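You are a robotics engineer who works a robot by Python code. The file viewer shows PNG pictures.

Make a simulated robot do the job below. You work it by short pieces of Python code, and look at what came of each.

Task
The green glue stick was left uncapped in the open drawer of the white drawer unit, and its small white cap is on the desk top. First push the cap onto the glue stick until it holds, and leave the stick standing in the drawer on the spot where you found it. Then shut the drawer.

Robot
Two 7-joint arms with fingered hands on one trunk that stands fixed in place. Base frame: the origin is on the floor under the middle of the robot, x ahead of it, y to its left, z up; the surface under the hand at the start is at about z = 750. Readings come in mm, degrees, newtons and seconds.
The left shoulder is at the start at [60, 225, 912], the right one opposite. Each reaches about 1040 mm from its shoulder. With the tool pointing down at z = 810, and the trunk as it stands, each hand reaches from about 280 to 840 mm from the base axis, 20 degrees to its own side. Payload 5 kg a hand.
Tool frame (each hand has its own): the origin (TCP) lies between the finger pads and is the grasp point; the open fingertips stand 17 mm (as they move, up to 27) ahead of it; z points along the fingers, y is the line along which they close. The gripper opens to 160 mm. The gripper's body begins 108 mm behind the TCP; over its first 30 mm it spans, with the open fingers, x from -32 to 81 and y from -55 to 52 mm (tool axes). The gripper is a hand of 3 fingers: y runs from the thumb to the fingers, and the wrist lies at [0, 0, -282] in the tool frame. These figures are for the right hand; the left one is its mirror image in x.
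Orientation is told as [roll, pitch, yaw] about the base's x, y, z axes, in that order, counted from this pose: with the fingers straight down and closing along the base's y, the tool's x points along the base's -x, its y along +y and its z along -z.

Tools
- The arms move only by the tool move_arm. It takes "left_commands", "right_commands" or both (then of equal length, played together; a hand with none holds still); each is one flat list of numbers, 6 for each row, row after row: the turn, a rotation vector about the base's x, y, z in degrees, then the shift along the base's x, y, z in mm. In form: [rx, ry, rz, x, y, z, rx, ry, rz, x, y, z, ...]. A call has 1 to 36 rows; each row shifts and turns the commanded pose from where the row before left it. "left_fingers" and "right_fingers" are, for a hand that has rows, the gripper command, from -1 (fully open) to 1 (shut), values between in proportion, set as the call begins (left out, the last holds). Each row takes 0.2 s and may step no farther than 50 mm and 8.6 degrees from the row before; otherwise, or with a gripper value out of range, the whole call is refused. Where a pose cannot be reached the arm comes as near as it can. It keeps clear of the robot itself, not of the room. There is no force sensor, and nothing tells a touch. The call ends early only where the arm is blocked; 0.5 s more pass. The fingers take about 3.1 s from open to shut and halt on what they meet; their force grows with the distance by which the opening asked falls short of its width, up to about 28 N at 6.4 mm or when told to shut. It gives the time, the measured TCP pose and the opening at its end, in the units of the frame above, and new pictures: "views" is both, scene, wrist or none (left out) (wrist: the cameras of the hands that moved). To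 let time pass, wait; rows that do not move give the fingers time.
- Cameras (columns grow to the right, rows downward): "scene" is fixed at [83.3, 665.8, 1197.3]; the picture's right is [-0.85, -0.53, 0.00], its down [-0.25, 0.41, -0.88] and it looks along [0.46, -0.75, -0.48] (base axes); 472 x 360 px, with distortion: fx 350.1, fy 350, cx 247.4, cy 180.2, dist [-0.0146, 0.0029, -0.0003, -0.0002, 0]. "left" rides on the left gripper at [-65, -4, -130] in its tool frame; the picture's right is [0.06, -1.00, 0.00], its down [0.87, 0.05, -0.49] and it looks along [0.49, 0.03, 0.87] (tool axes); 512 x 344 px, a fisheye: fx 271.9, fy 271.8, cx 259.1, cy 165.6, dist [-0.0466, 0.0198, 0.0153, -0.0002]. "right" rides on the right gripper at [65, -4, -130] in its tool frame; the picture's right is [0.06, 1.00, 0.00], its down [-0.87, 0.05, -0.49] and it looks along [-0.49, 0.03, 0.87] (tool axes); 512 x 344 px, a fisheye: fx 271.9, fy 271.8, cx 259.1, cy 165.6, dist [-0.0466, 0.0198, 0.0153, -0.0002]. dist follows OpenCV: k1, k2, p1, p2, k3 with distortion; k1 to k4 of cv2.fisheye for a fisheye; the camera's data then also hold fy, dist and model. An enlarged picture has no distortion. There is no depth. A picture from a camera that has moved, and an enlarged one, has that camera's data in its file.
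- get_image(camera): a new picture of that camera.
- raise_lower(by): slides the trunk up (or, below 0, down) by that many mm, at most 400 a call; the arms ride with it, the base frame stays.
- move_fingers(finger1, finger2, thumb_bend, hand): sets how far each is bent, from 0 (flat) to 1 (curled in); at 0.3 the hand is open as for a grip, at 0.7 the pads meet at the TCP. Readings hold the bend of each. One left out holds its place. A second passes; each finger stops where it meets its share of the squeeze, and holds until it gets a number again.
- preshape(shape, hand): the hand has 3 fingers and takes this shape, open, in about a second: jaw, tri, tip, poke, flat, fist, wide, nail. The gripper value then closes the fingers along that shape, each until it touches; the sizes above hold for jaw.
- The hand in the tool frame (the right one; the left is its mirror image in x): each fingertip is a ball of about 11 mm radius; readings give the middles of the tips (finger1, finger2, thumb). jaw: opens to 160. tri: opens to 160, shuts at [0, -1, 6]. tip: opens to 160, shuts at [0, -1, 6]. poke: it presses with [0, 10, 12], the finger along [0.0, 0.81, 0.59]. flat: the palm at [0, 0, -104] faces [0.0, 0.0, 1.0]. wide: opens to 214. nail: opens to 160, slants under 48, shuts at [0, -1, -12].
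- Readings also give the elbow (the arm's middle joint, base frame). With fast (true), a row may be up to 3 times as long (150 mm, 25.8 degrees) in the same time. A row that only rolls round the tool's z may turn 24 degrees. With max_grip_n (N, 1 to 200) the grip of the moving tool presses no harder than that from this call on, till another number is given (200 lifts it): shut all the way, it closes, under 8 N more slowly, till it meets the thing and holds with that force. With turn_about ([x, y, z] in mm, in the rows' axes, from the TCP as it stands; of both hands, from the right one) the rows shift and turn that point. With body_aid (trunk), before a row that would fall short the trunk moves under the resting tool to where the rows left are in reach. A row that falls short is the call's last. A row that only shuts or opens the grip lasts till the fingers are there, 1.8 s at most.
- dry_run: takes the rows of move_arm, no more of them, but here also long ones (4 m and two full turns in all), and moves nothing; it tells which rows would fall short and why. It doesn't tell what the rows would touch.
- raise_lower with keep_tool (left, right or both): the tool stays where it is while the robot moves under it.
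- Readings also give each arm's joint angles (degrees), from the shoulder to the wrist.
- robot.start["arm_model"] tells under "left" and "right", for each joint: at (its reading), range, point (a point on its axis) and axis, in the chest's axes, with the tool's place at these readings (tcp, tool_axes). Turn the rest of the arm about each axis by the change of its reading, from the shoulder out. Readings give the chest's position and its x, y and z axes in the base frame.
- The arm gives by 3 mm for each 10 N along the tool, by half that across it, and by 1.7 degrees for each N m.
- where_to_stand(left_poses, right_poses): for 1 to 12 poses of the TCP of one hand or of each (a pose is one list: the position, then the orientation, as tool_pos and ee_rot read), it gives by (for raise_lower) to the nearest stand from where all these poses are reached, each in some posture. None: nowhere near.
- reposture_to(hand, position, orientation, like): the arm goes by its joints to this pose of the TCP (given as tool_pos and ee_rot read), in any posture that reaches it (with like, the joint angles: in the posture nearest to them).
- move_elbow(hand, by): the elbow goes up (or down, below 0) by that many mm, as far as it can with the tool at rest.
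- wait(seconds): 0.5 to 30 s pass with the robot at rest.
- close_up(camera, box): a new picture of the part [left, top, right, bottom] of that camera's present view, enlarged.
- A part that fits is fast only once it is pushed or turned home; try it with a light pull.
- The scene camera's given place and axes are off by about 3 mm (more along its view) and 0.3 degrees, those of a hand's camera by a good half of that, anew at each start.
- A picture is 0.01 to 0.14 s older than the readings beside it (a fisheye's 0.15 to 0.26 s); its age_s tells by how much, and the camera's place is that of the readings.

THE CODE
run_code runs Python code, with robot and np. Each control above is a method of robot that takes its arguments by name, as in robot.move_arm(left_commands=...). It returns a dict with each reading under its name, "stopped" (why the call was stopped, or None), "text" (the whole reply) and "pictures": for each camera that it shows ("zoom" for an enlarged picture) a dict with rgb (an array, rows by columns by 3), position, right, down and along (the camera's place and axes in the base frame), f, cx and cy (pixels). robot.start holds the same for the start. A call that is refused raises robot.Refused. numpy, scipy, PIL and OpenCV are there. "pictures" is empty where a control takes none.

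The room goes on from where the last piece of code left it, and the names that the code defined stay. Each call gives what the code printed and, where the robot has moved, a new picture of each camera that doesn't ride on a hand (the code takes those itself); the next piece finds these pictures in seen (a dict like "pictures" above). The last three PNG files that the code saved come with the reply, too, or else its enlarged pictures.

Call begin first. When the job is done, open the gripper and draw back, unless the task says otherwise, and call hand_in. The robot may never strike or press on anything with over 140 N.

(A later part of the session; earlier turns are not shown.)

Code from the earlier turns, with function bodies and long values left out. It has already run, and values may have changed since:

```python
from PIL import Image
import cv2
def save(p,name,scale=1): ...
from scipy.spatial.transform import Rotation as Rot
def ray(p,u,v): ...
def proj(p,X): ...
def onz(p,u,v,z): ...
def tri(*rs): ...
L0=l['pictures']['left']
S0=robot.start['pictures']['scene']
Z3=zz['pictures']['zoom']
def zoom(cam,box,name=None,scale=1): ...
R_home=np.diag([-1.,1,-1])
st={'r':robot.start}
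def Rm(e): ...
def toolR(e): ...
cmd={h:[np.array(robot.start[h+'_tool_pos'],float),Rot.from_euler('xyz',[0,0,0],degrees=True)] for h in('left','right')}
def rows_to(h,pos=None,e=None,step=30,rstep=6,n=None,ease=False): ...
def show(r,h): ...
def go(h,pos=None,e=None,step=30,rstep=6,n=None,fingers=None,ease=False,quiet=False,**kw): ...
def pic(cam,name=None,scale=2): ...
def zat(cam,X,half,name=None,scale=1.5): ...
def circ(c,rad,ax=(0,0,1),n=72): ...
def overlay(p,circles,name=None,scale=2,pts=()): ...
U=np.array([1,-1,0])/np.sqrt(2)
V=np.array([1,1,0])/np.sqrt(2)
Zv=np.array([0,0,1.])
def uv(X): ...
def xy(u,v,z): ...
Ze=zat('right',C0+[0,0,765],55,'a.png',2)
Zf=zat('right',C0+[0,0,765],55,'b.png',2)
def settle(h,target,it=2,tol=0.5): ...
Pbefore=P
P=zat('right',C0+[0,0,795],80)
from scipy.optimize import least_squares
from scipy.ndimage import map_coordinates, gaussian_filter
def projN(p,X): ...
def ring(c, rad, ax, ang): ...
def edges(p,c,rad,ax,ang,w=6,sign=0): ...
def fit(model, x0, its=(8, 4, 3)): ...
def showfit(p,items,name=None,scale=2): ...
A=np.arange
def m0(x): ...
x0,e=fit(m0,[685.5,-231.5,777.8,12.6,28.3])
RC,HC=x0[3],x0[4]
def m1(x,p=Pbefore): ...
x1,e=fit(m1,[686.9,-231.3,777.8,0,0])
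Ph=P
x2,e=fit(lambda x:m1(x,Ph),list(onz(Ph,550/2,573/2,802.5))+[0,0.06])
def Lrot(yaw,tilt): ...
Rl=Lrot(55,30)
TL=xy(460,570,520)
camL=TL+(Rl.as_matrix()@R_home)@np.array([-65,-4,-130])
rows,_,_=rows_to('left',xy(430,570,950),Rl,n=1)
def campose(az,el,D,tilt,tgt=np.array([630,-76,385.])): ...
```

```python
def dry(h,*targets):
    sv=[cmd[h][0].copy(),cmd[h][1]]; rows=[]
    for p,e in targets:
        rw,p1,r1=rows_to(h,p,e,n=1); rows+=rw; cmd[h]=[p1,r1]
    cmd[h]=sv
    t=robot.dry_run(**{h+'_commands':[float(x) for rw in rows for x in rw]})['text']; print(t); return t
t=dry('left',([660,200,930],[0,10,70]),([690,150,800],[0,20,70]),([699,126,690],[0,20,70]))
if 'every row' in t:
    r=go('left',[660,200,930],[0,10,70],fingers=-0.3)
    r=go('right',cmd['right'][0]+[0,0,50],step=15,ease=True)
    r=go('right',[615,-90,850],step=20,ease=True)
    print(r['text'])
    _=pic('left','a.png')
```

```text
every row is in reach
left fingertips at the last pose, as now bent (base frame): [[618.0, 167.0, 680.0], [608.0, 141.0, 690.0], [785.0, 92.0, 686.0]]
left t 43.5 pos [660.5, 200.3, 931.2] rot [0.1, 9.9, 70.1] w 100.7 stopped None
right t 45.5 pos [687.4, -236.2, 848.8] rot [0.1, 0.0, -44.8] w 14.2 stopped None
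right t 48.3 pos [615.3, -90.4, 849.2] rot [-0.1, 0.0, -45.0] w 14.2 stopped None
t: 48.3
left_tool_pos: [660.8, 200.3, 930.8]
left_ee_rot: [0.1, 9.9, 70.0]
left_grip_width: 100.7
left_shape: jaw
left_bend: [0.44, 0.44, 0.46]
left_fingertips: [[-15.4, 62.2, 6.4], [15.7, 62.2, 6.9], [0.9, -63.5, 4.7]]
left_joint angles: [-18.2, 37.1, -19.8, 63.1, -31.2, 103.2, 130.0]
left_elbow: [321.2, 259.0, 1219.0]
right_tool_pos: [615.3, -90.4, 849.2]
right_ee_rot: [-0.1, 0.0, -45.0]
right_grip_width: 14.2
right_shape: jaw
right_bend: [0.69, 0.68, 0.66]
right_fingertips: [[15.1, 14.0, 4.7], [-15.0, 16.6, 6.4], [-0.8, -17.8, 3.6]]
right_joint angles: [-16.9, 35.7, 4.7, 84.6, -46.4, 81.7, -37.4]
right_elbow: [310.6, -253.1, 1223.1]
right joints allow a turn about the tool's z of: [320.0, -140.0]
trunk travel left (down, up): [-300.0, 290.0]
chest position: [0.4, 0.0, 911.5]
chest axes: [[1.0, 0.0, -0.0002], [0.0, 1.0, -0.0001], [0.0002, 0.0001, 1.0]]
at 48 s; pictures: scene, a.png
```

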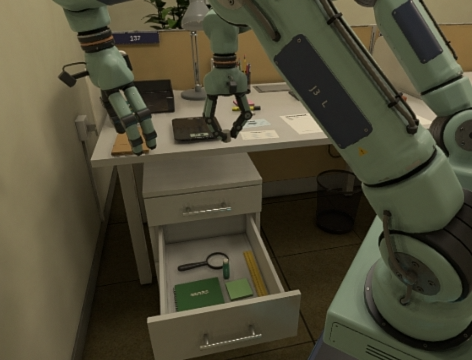

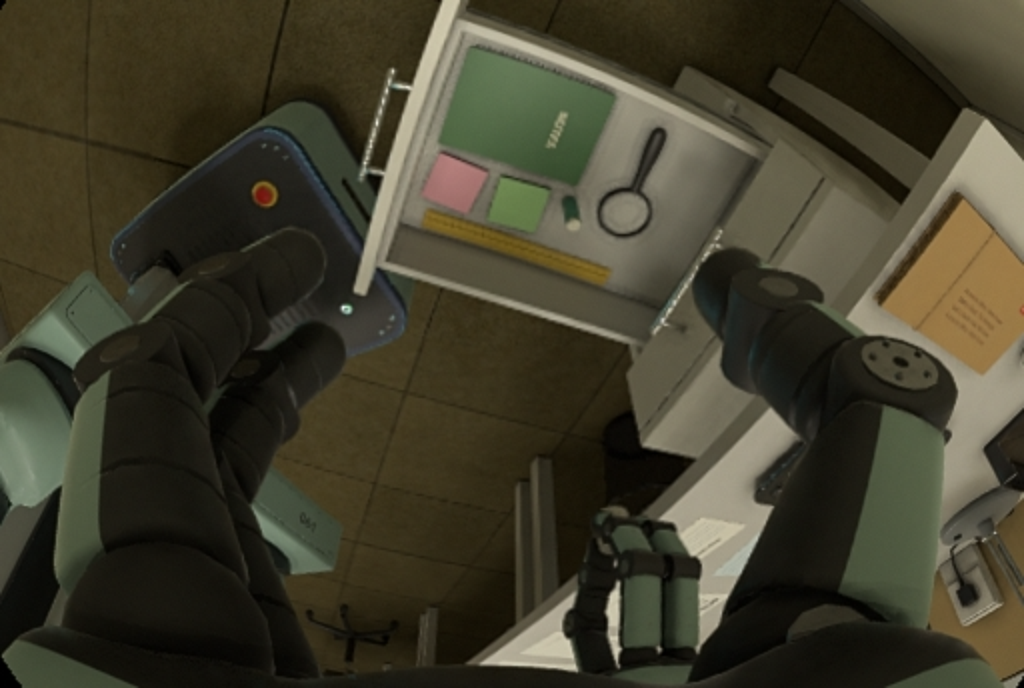

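```python
r=robot.raise_lower(by=-150); st['r']=r; show(r,'right'); show(r,'left')
for h in cmd: cmd[h][0]=cmd[h][0]+[0,0,-150]
t=dry('left',([690,150,650],[0,20,70]),([697,125,530],[0,25,70]))
t2=dry('right',([630,-76,560],[0,0,-45]),([630,-76,380],[0,0,-45]))
if 'every row' in t and 'every row' in t2:
    r=go('left',[690,150,650],[0,20,70],step=25)
    r=go('left',[697,125,545],[0,25,70],step=20)
    r=go('right',[630,-76,540],step=20,ease=True)
    print(r['left_joint angles'],r['right_joint angles'],r['left_elbow'],r['right_elbow'],r['trunk travel left (down, up)'])
    _=pic('left','a.png');_=pic('right','b.png')
```

```text
right t 50.8 pos [614.7, -90.8, 699.9] rot [-0.1, 0.1, -45.0] w 14.0 stopped None
left t 50.8 pos [659.6, 198.8, 781.5] rot [0.1, 9.9, 70.0] w 100.7 stopped None
every row is in reach
left fingertips at the last pose, as now bent (base frame): [[642.0, 155.0, 518.0], [633.0, 130.0, 531.0], [756.0, 100.0, 526.0]]
every row is in reach
right fingertips at the last pose, as now bent (base frame): [[629.0, -56.0, 374.0], [652.0, -76.0, 373.0], [617.0, -89.0, 375.0]]
left t 52.5 pos [689.4, 146.8, 651.0] rot [-0.2, 20.2, 70.0] w 100.7 stopped None
left t 54.2 pos [696.5, 124.0, 546.8] rot [0.4, 25.1, 70.3] w 100.7 stopped None
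right t 57.2 pos [629.0, -75.7, 538.1] rot [-0.1, 0.1, -45.0] w 14.0 stopped None
[-6.3, 56.6, -12.0, 65.4, -8.3, 80.3, 131.1] [-13.4, 48.2, 3.3, 89.7, -44.4, 60.3, -25.9] [413.7, 262.1, 950.3] [376.7, -234.9, 1015.0] [-150.0, 440.0]
at 57 s; pictures: scene, a.png, b.png
```

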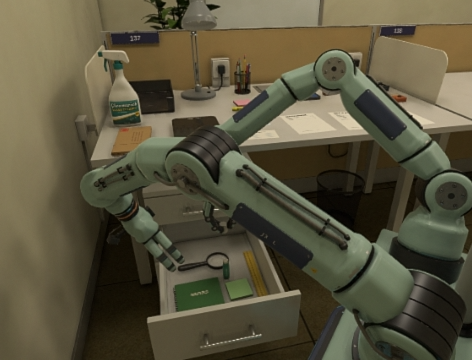

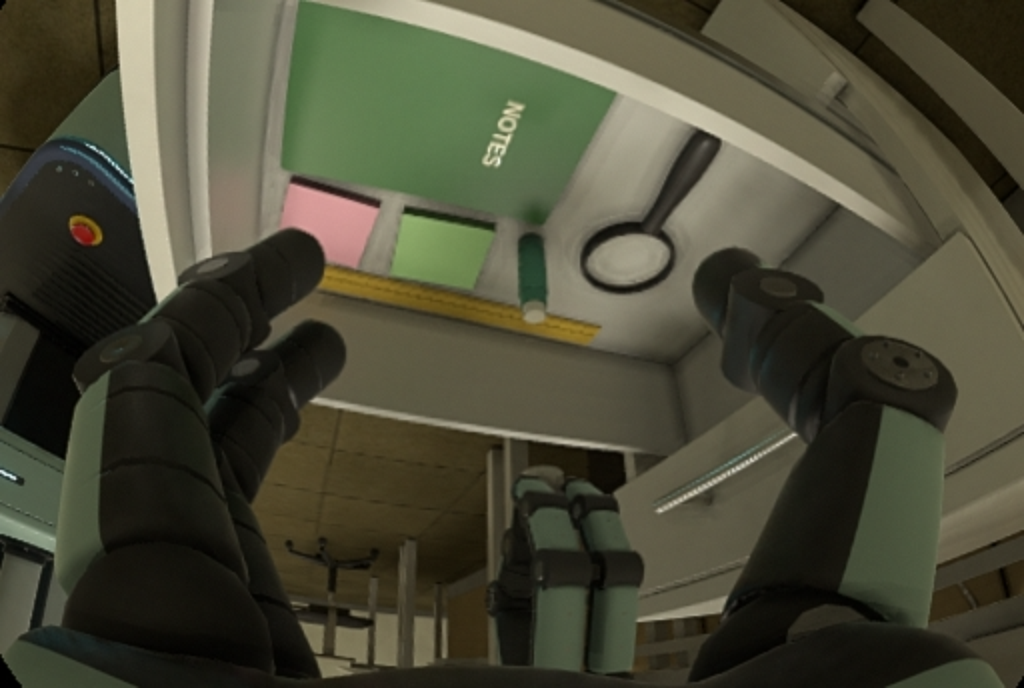

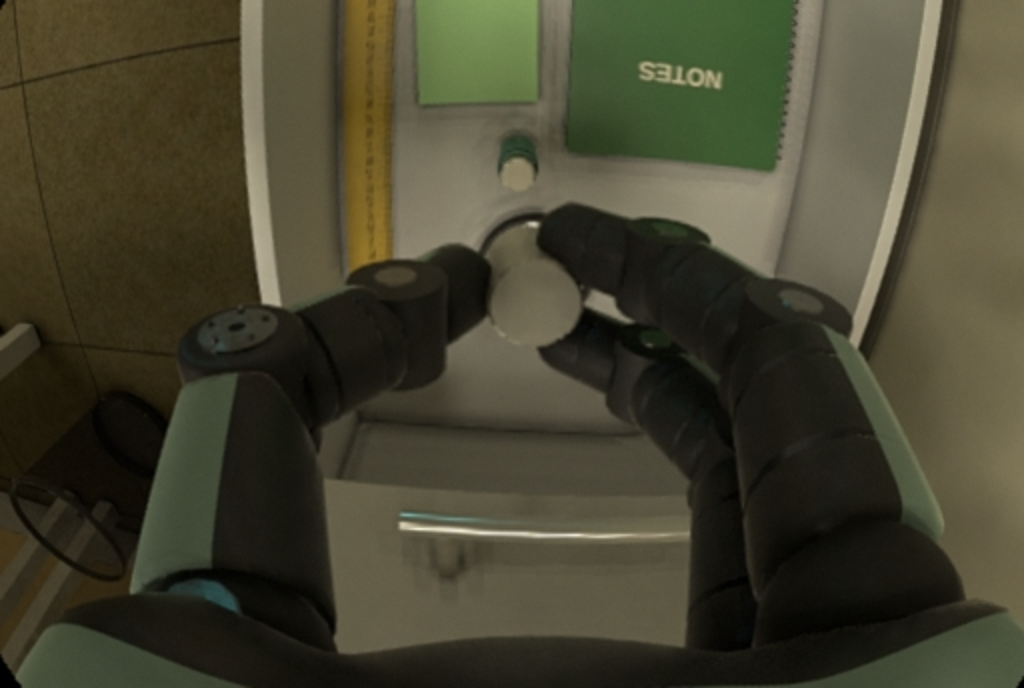

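```python
Rr0=Rot.from_euler('xyz',[0,0,-45],degrees=True)
Rr=Rot.from_rotvec(4.5*U,degrees=True)*Rr0
r=go('left',[697,115,510],[0,27,70],step=15)
r=go('right',np.array([630,-76,460])-V*4,Rr,step=15,ease=True)
robot.wait(seconds=0.5)
S=np.array([629.8,-76.3,384.])
def three(X,names=('a.png','b.png','c.png'),hl=45,hr=60,hs=30):
    a=zat('left',X,hl); b=zat('right',X,hr); c=zat('scene',X,hs)
    Image.fromarray(cv2.resize(a['rgb'],None,fx=2,fy=2,interpolation=cv2.INTER_CUBIC)).save(names[0])
    save(b,names[1],2); save(c,names[2],2)
    return a,b,c
a1,b1,c1=three(S+[0,0,15],hl=55,hr=70,hs=36); r1=st['r']
```

```text
left t 58.2 pos [694.7, 114.4, 511.4] rot [-0.1, 27.1, 70.0] w 100.7 stopped None
right t 60.5 pos [626.2, -78.9, 459.4] rot [4.4, -0.1, -45.0] w 14.1 stopped None
at 61 s; pictures: scene, a.png, b.png, c.png
```

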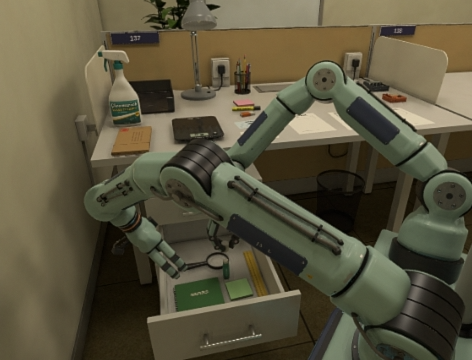

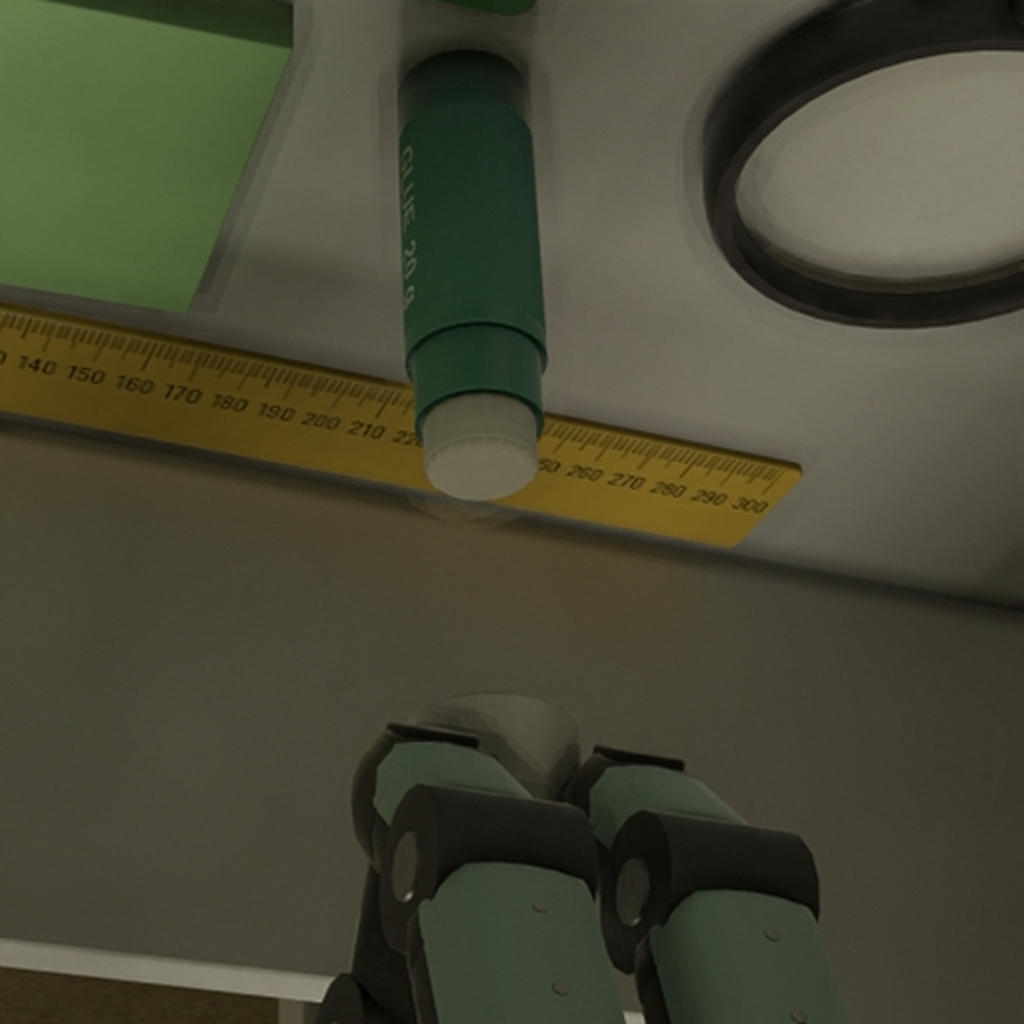

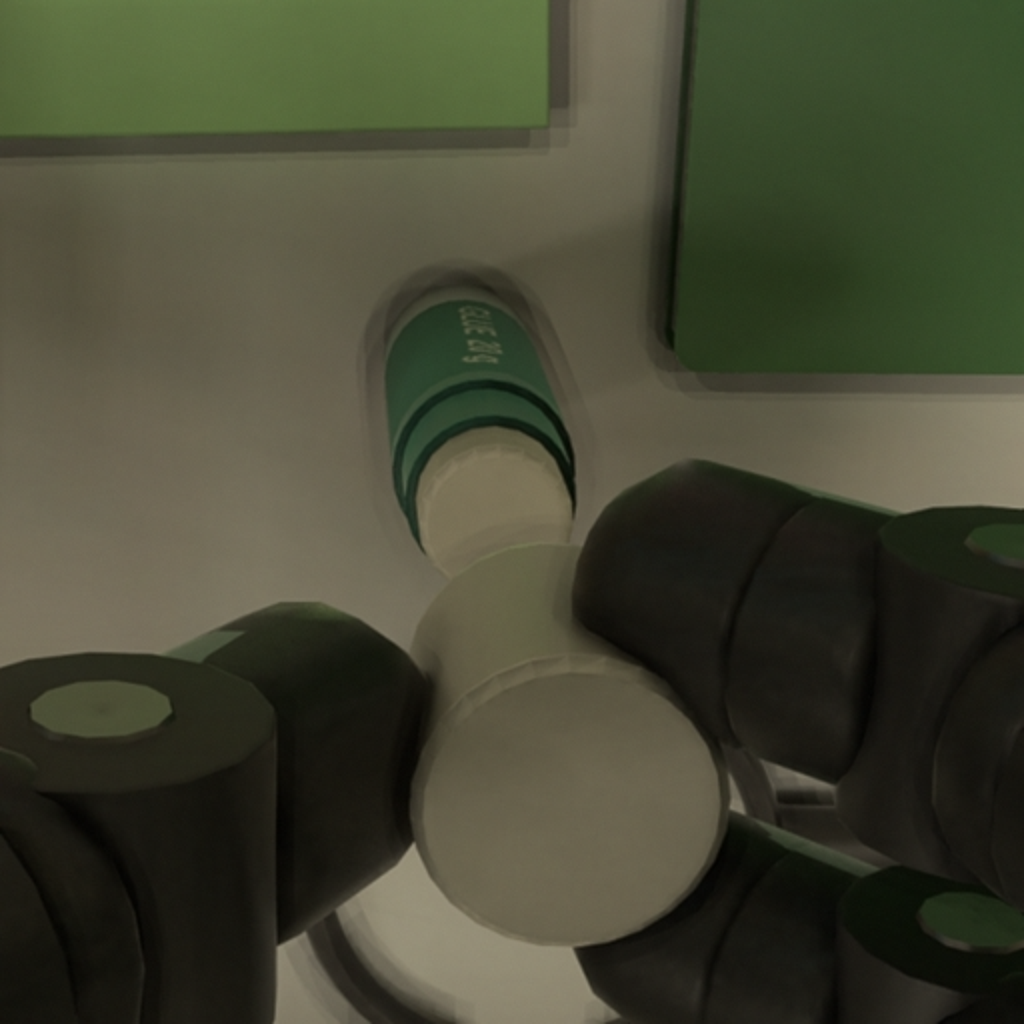

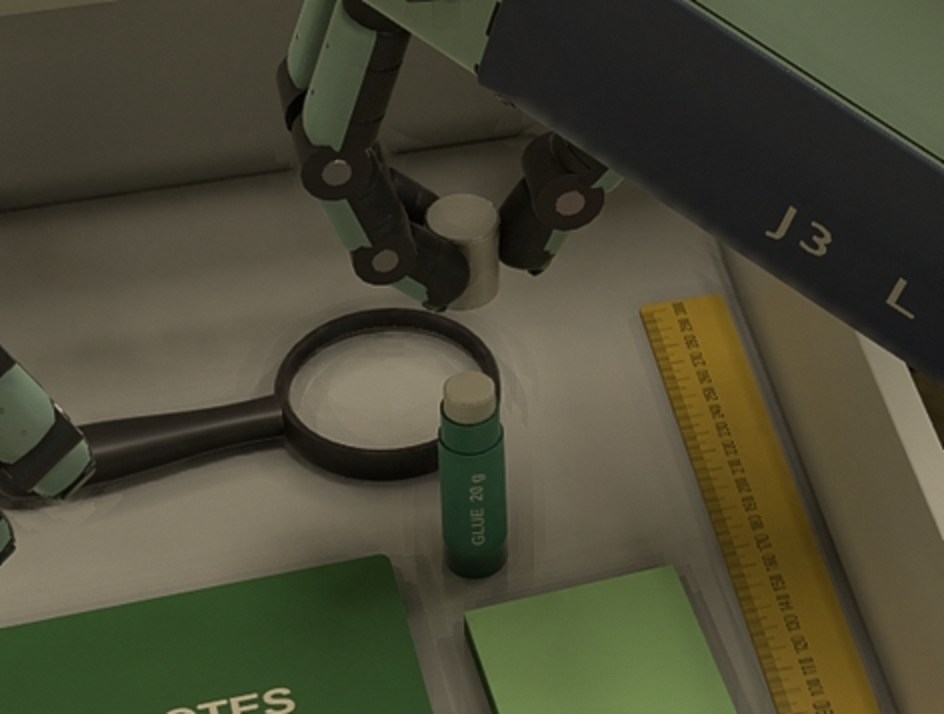

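```python
St,e=tri(ray(a1,481/2,468/2),ray(b1,496/2,518/2),ray(c1,469/2,389/2));print(St,e,uv(St))
St2,e=tri(ray(a1,481/2,468/2),ray(b1,496/2,518/2));print(St2,e,uv(St2))
# stick model: glue top r0 ; neck top (dz1, r1) ; shoulder (dz2,r2); base (dz3, r2)
def ms(x):
    c=x[:3]; r0,d1,r1_,d2,r2,d3=x[3:9]; off=np.array([x[9],x[10],0])
    cl=c+np.cross(a1['along'],Zv)*x[9]
    return [(a1,cl,r0,Zv,A(165,330,6),0),(a1,cl-Zv*d1,r0,Zv,A(5,130,6),0),(a1,cl-Zv*d2,r2,Zv,A(0,130,6),0),(a1,cl-Zv*d3,r2,Zv,A(20,110,6),0),
            (b1,c,r0,Zv,A(-140,-85,6),0),(b1,c,r0,Zv,A(88,105,6),0),(b1,c-Zv*d1,r0,Zv,A(-70,70,6),0),(b1,c-Zv*d2,r2,Zv,A(-75,75,6),0),(b1,c-Zv*d1,r1_,Zv,A(-75,75,6),0)]
xs0=list(St2)+[9.6,9,11.2,23,12.5,82,0,0]
showfit(a1,ms(np.array(xs0)),'a.png');_=showfit(b1,ms(np.array(xs0)),'b.png')
```

```text
[627.61 -74.24 389.8 ] [2.32, 2.39, 4.0] [496.28 391.3  389.8 ]
[626.89 -75.93 391.55] [0.75, 0.75] [496.97 389.59 391.55]
at 61 s; pictures: a.png, b.png
```

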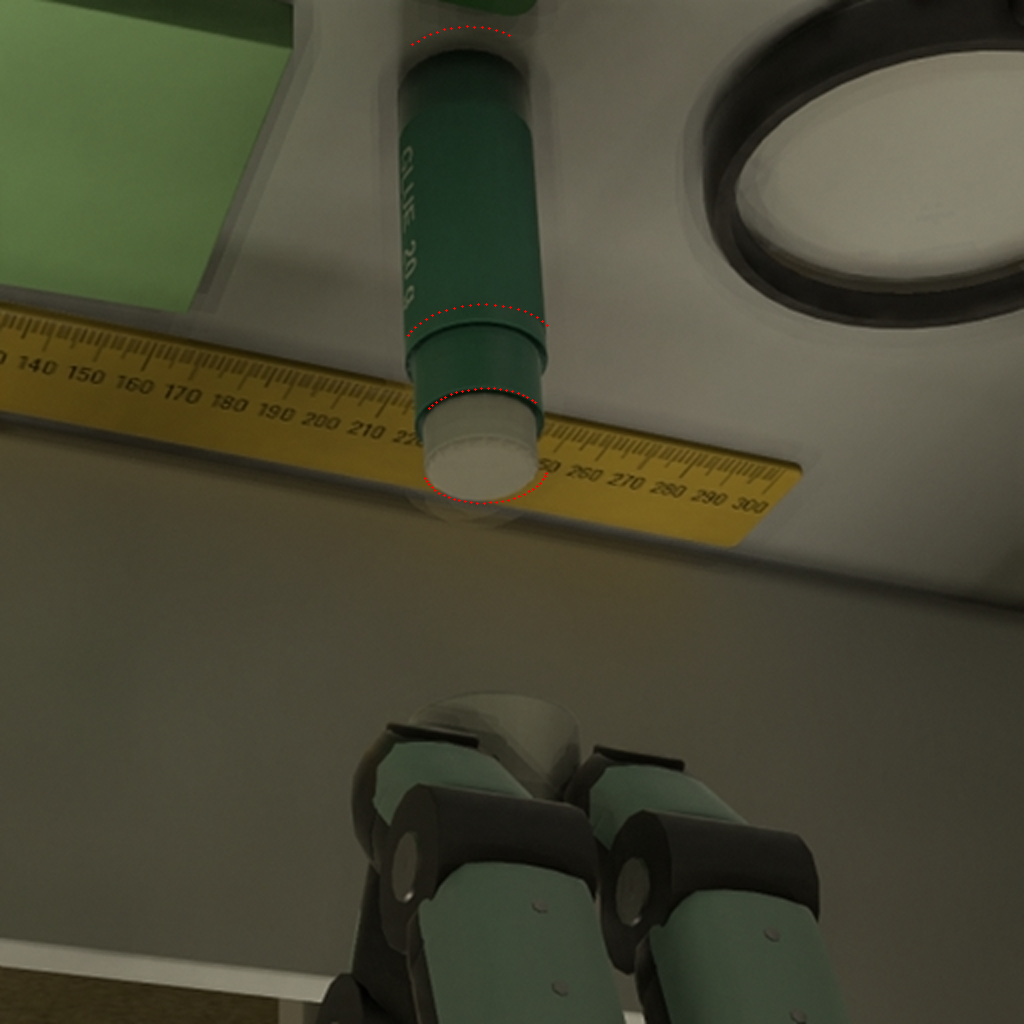

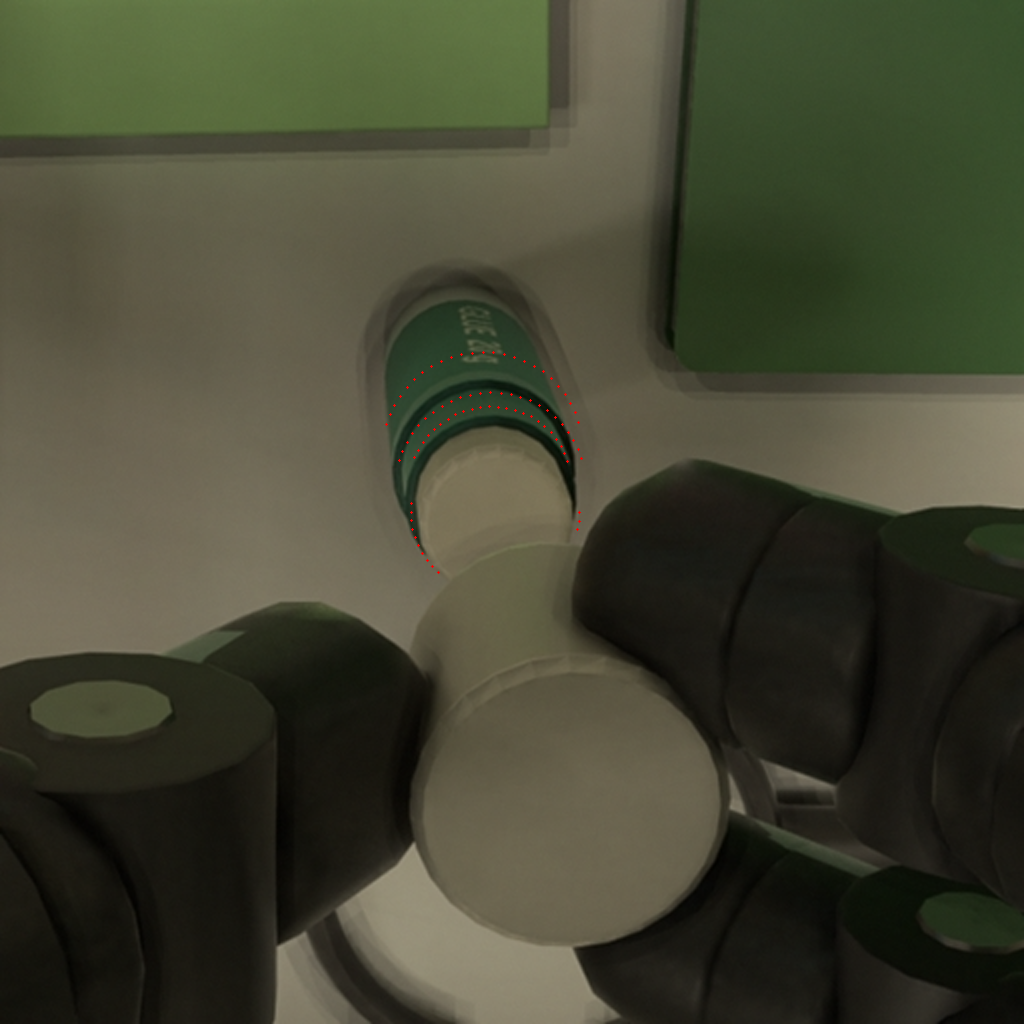

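```python
St2,e=tri(ray(a1,481/2,468/2),ray(b1,496/2,526/2))
xs0=list(St2)+[8.9,8.8,10.2,21,11.5,78,-0.8,0]
xs,e=fit(ms,xs0,its=(4,2,1.5));print(xs,e,uv(xs[:3]))
dl=np.cross(a1['along'],Zv)*xs[9]
def mc(x,a=a1,b=b1):
    c=x[:3];ax=Zv+U*x[3]+V*x[4];ax=ax/np.linalg.norm(ax); ra=x[5]; h=28.6
    return [(b,c+ax*h,ra,ax,A(95,266,5),-1),(b,c,ra,ax,A(-75,5,3),0),(a,c+dl,ra,ax,A(10,150,4),0)]
cb,e=tri(ray(a1,496/2,733/2),ray(b1,545/2,672/2));print(cb,e)
xc,e=fit(mc,list(cb)+[0,0,12.6],its=(6,3,2));print(xc,e,uv(xc[:3]),np.degrees(xc[3:5]))
print('offset cap-stick uv',uv(xc[:3]-xs[:3]))
showfit(a1,ms(xs)+mc(xc),'a.png');_=showfit(b1,ms(xs)+mc(xc),'b.png')
```

```text
[627.99 -76.8  391.19   8.74   8.43  10.05  20.7   11.17  78.15   2.41
   0.  ] 0.21656376284046575 [498.36 389.75 391.19]
[627.36 -74.71 438.16] [0.46, 0.46]
[628.15 -75.54 437.21  -0.01  -0.04  12.3 ] 0.36764046617800406 [497.59 390.76 437.21] [-0.49 -2.29]
offset cap-stick uv [-0.77  1.   46.02]
at 61 s; pictures: a.png, b.png
```

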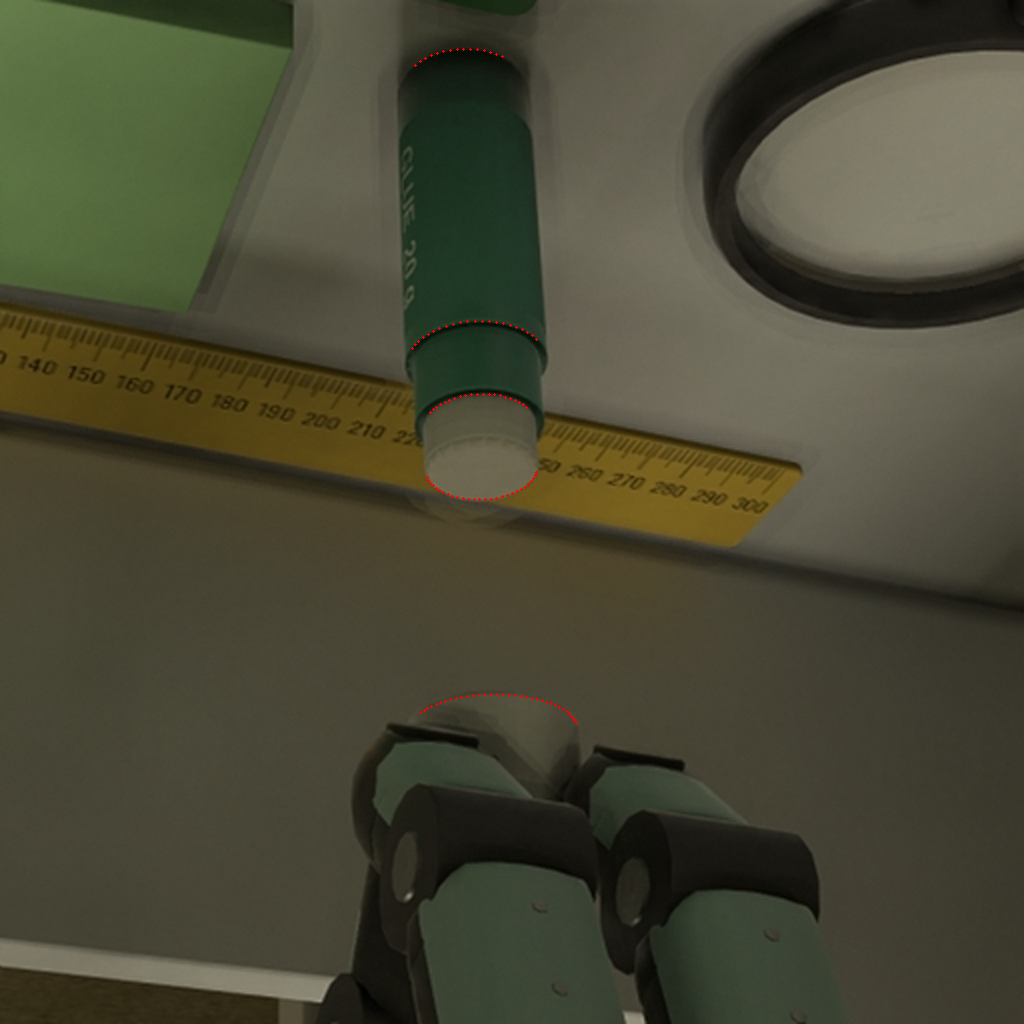

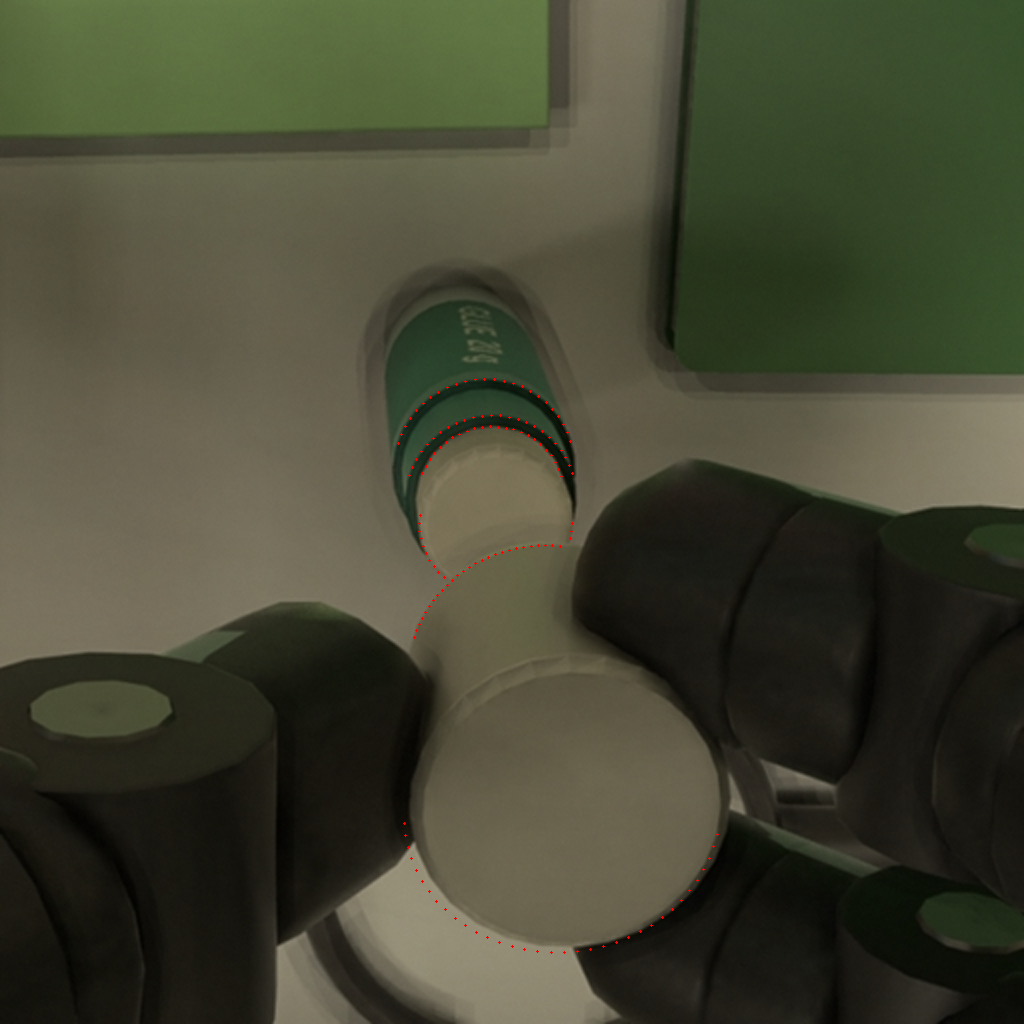

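```python
top=onz(b1,571/2,802/2,xc[2]+28.6); print('lean',np.degrees(uv(top-xc[:3])[:2]/28.6))
print('top dia',np.linalg.norm(onz(b1,411/2,800/2,top[2])-onz(b1,730/2,800/2,top[2])))
# scene check
o=proj(c1,xs[:3])*2-[469,389]
print('scene: cap top predicted',proj(c1,top)*2-o,'seen (463,219);  rim predicted',proj(c1,xc[:3])*2-o)
p1=np.array(r1['right_tool_pos']); off=xc[:3]-p1; print('rim from tcp',uv(off))
tgt=xs[:3]+[0,0,8]-off
r=go('right',cmd['right'][0]+(tgt-p1),step=8,ease=True)
r=settle('right',tgt,1,0.7); robot.wait(seconds=0.5)
print(tgt)
a2,b2,c2=three(xs[:3],hl=40,hr=60,hs=30); r2=st['r']
```

```text
lean [-2.92 -1.04]
top dia 24.80582335285935
scene: cap top predicted [462.41 221.24] seen (463,219);  rim predicted [462.61 286.  ]
rim from tcp [ -0.99   3.76 -22.19]
right t 63.2 pos [626.4, -80.8, 420.7] rot [4.4, 0.0, -45.0] w 14.1 stopped None
right t 63.8 pos [626.2, -80.5, 422.1] rot [4.5, -0.1, -45.0] w 14.1 stopped None
[626.04 -80.16 421.38]
at 64 s; pictures: scene, a.png, b.png, c.png
```

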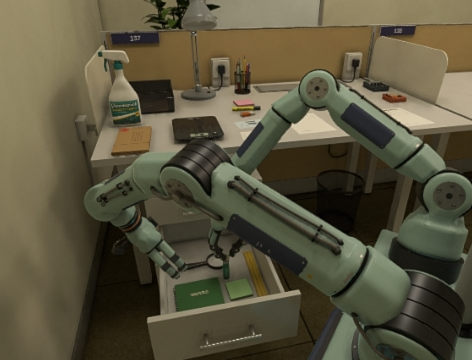

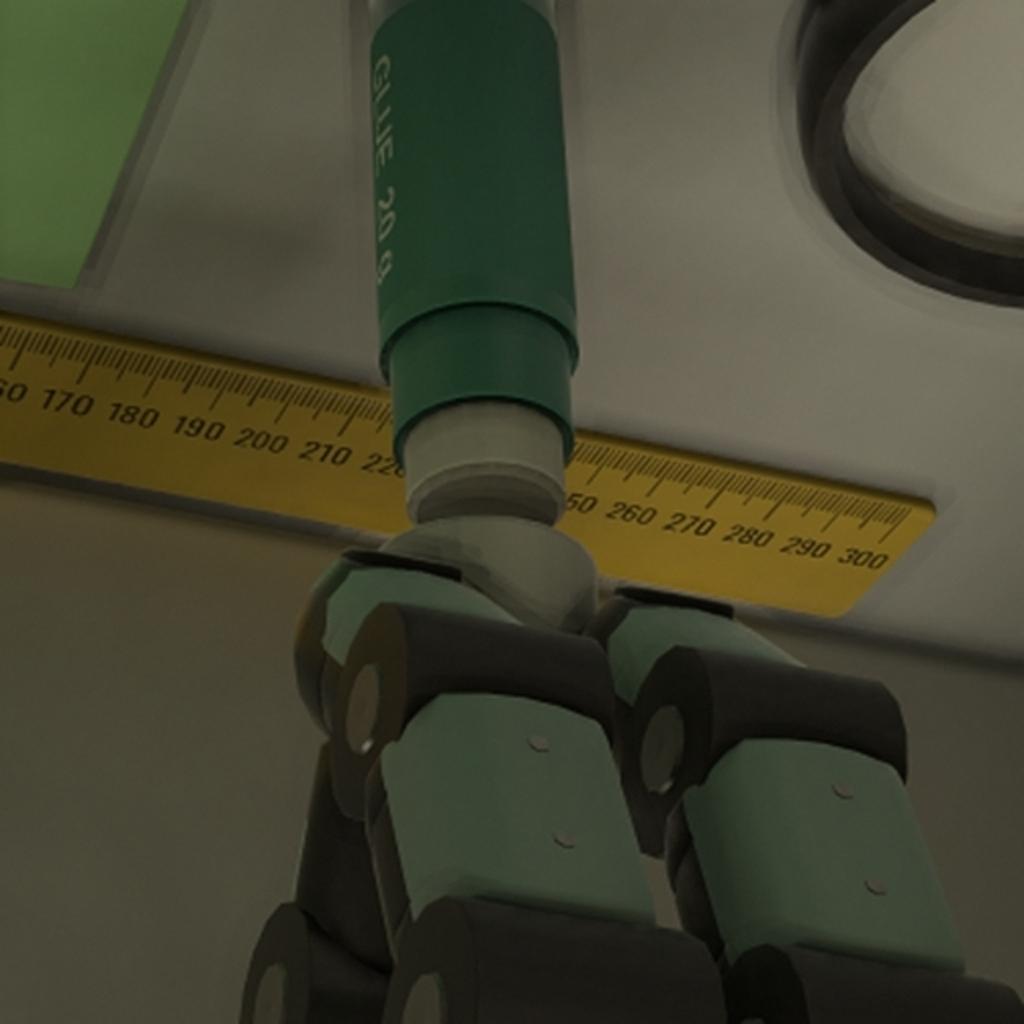

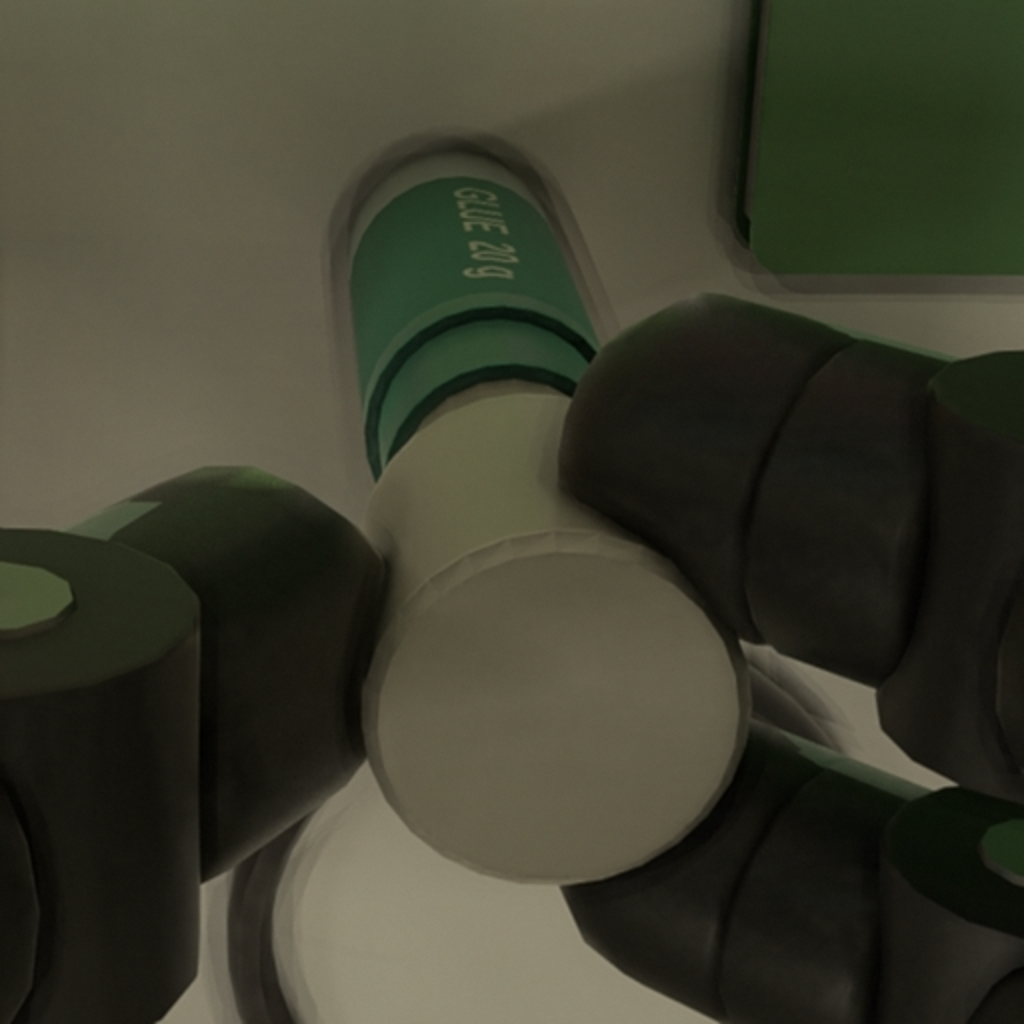

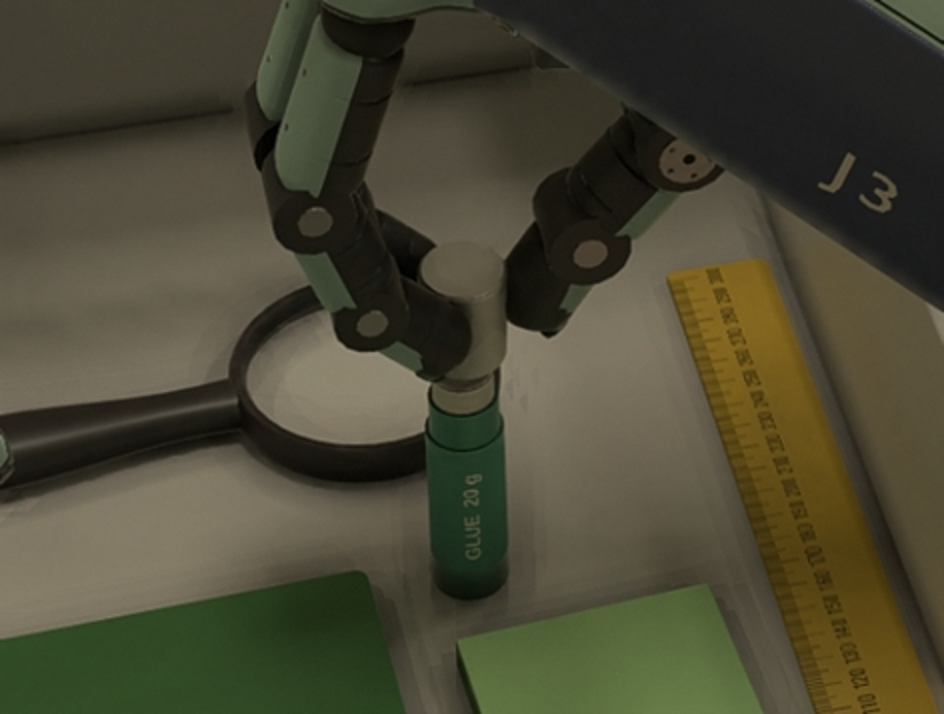

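```python
r0_,d1_,r1__,d2_,r2_,d3_=xs[3:9]
def measure(a,b,rim0,stick0,neck=True,RCAP=12.3):
    side=np.cross(a['along'],Zv)
    def m(x):
        c=x[:3]; dl=side*x[3]; rim=x[4:7]
        it=[(a,c+dl-Zv*d2_,r2_,Zv,A(-5,140,5),0),(b,c-Zv*d2_,r2_,Zv,A(-85,40,5),0),
            (b,rim,RCAP,Zv,A(-80,5,3),0),(a,rim+dl,RCAP,Zv,A(10,150,4),0)]
        if neck: it+=[(a,c+dl-Zv*d1_,r0_,Zv,A(5,130,6),0),(b,c-Zv*d1_,r1__,Zv,A(-60,20,6),0)]
        return it
    x,e=fit(m,list(stick0)+[xs[9]]+list(rim0),its=(5,3,2))
    print('stick',uv(x[:3]),'d',x[3],'rim',uv(x[4:7]),'offset',uv(x[4:7]-x[:3]),'res',round(e,2))
    return x,m
x,m=measure(a2,b2,np.array(r2['right_tool_pos'])+off,xs[:3])
showfit(a2,m(x),'a.png');_=showfit(b2,m(x),'b.png')
```

```text
stick [498.33 390.17 391.55] d 2.661628522244477 rim [498.21 389.05 399.66] offset [-0.12 -1.12  8.1 ] res 0.52
at 64 s; pictures: a.png, b.png
```

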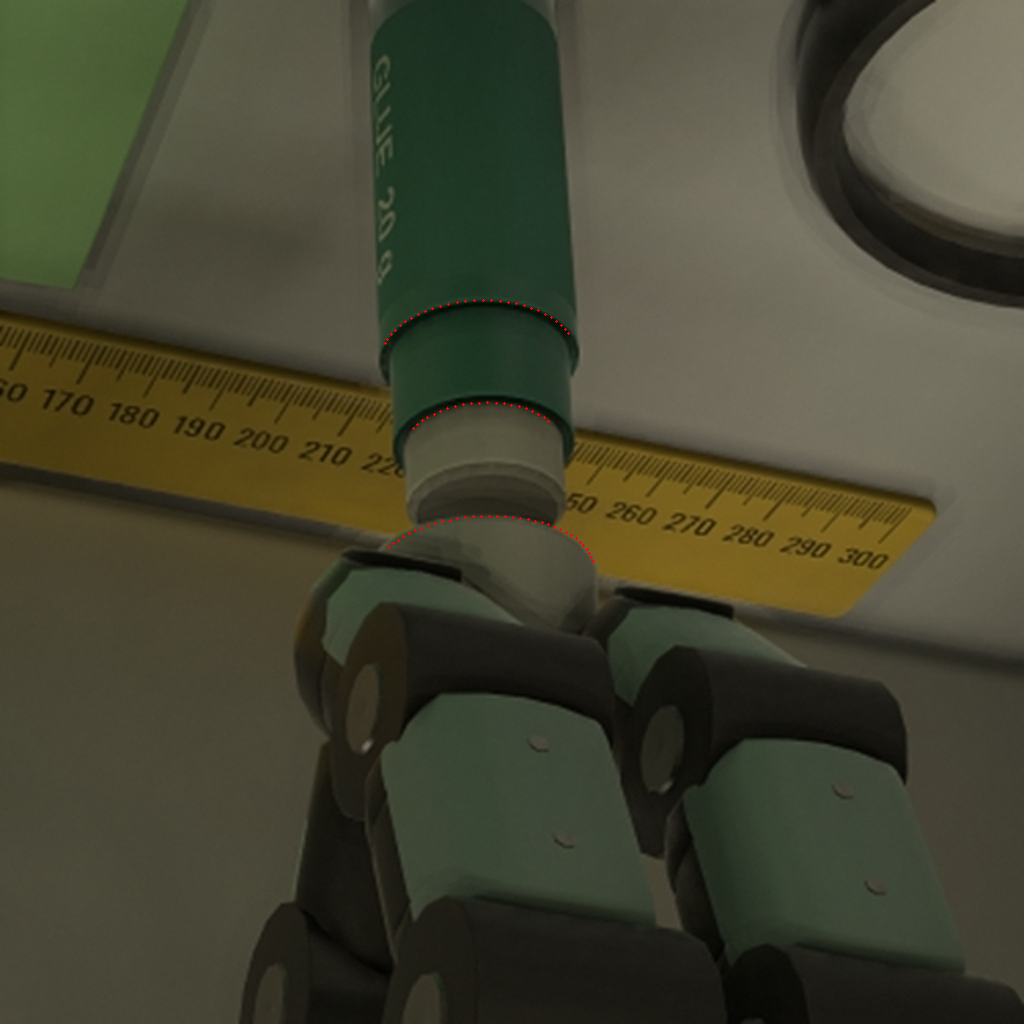

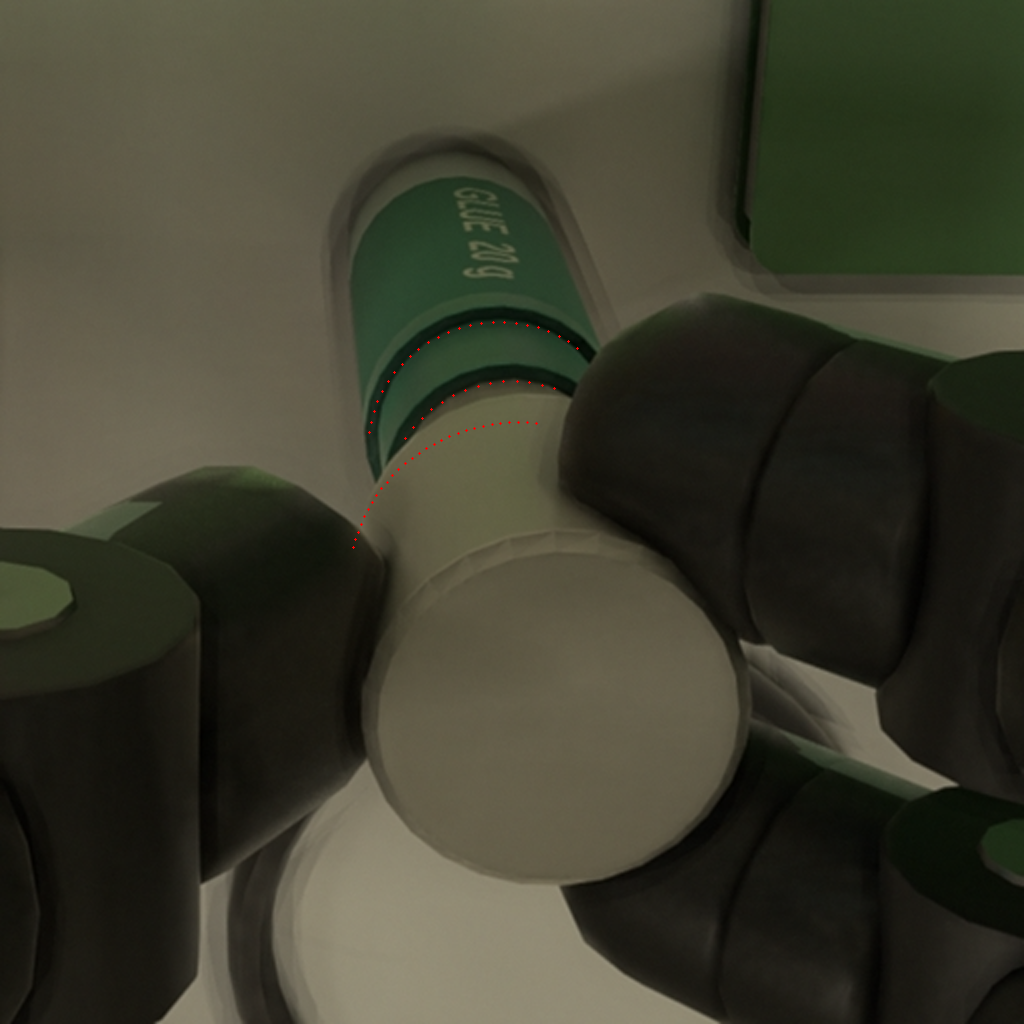

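```python
print(b1['position'],b2['position'],r1['right_tool_pos'],r2['right_tool_pos'])
rim0=xc[:3]+b2['position']-b1['position']
print(proj(b2,rim0-U*12.3)*2, proj(b2,xs[:3]-Zv*d2_-U*r2_)*2)
def ptfit(obs,c0,rad):
    # obs: list of (pic, shift, [(u,v) at 2x]) ; ring horizontal
    def res(c):
        o=[]
        for p,sh,pts in obs:
            for u,v in pts:
                X=onz(p,(u+.5)/2-.5,(v+.5)/2-.5,c[2])-sh
                o.append(np.linalg.norm(X[:2]-c[:2])-rad)
        return o
    s=least_squares(res,c0); return s.x,np.abs(s.fun).max()
dl=np.cross(a2['along'],Zv)*xs[9]
sh,e1=ptfit([(a2,dl,[(380,357),(400,326),(440,307),(484,301),(530,309),(565,329),(579,357)]),(b2,0,[(364,440),(380,380),(420,333),(500,307),(560,322),(596,352)])],xs[:3]-Zv*d2_,r2_)
rm,e2=ptfit([(a2,dl,[(385,549),(420,527),(488,516),(550,528),(585,551),(598,580)]),(b2,0,[(366,520),(385,470),(430,423),(480,399),(520,392),(565,396)])],rim0,12.3)
print(uv(sh),e1,uv(rm),e2,uv(rm-sh)-[0,0,d2_])
```

```text
[570.3 -44.  588.1] [568.8 -43.9 550.4] [626.2, -78.9, 459.4] [626.2, -80.5, 422.1]
[534.69 398.18] [498.51 320.06]
[497.66 390.11 371.09] 0.9235230266695229 [496.54 389.59 400.41] 1.601193123371294 [-1.12 -0.52  8.61]
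at 64 s; pictures: none, as the robot has not moved
```

```python
Rr=Rot.from_rotvec(3.7*U+0.7*V,degrees=True)*Rr0
# rim shift caused by the turn
dR=(Rr*cmd['right'][1].inv()).as_matrix(); comp=off-dR@off
p2=np.array(r2['right_tool_pos'])
tgt=p2+U*0.55+V*0.6+comp+[0,0,-7]
r=go('right',cmd['right'][0]+(tgt-p2),Rr,n=4); r=robot.wait(seconds=0.5); st['r']=r; show(r,'right'); print(tgt)
a3,b3,c3=three(xs[:3]-[0,0,5],hl=36,hr=60,hs=30); r3=st['r']
```

```text
right t 65.5 pos [626.8, -80.3, 413.7] rot [3.7, 0.6, -45.0] w 14.1 stopped None
right t 66.0 pos [626.9, -80.2, 414.1] rot [3.7, 0.6, -45.0] w 14.1 stopped None
[627.43 -80.44 415.14]
at 66 s; pictures: scene, a.png, b.png, c.png
```

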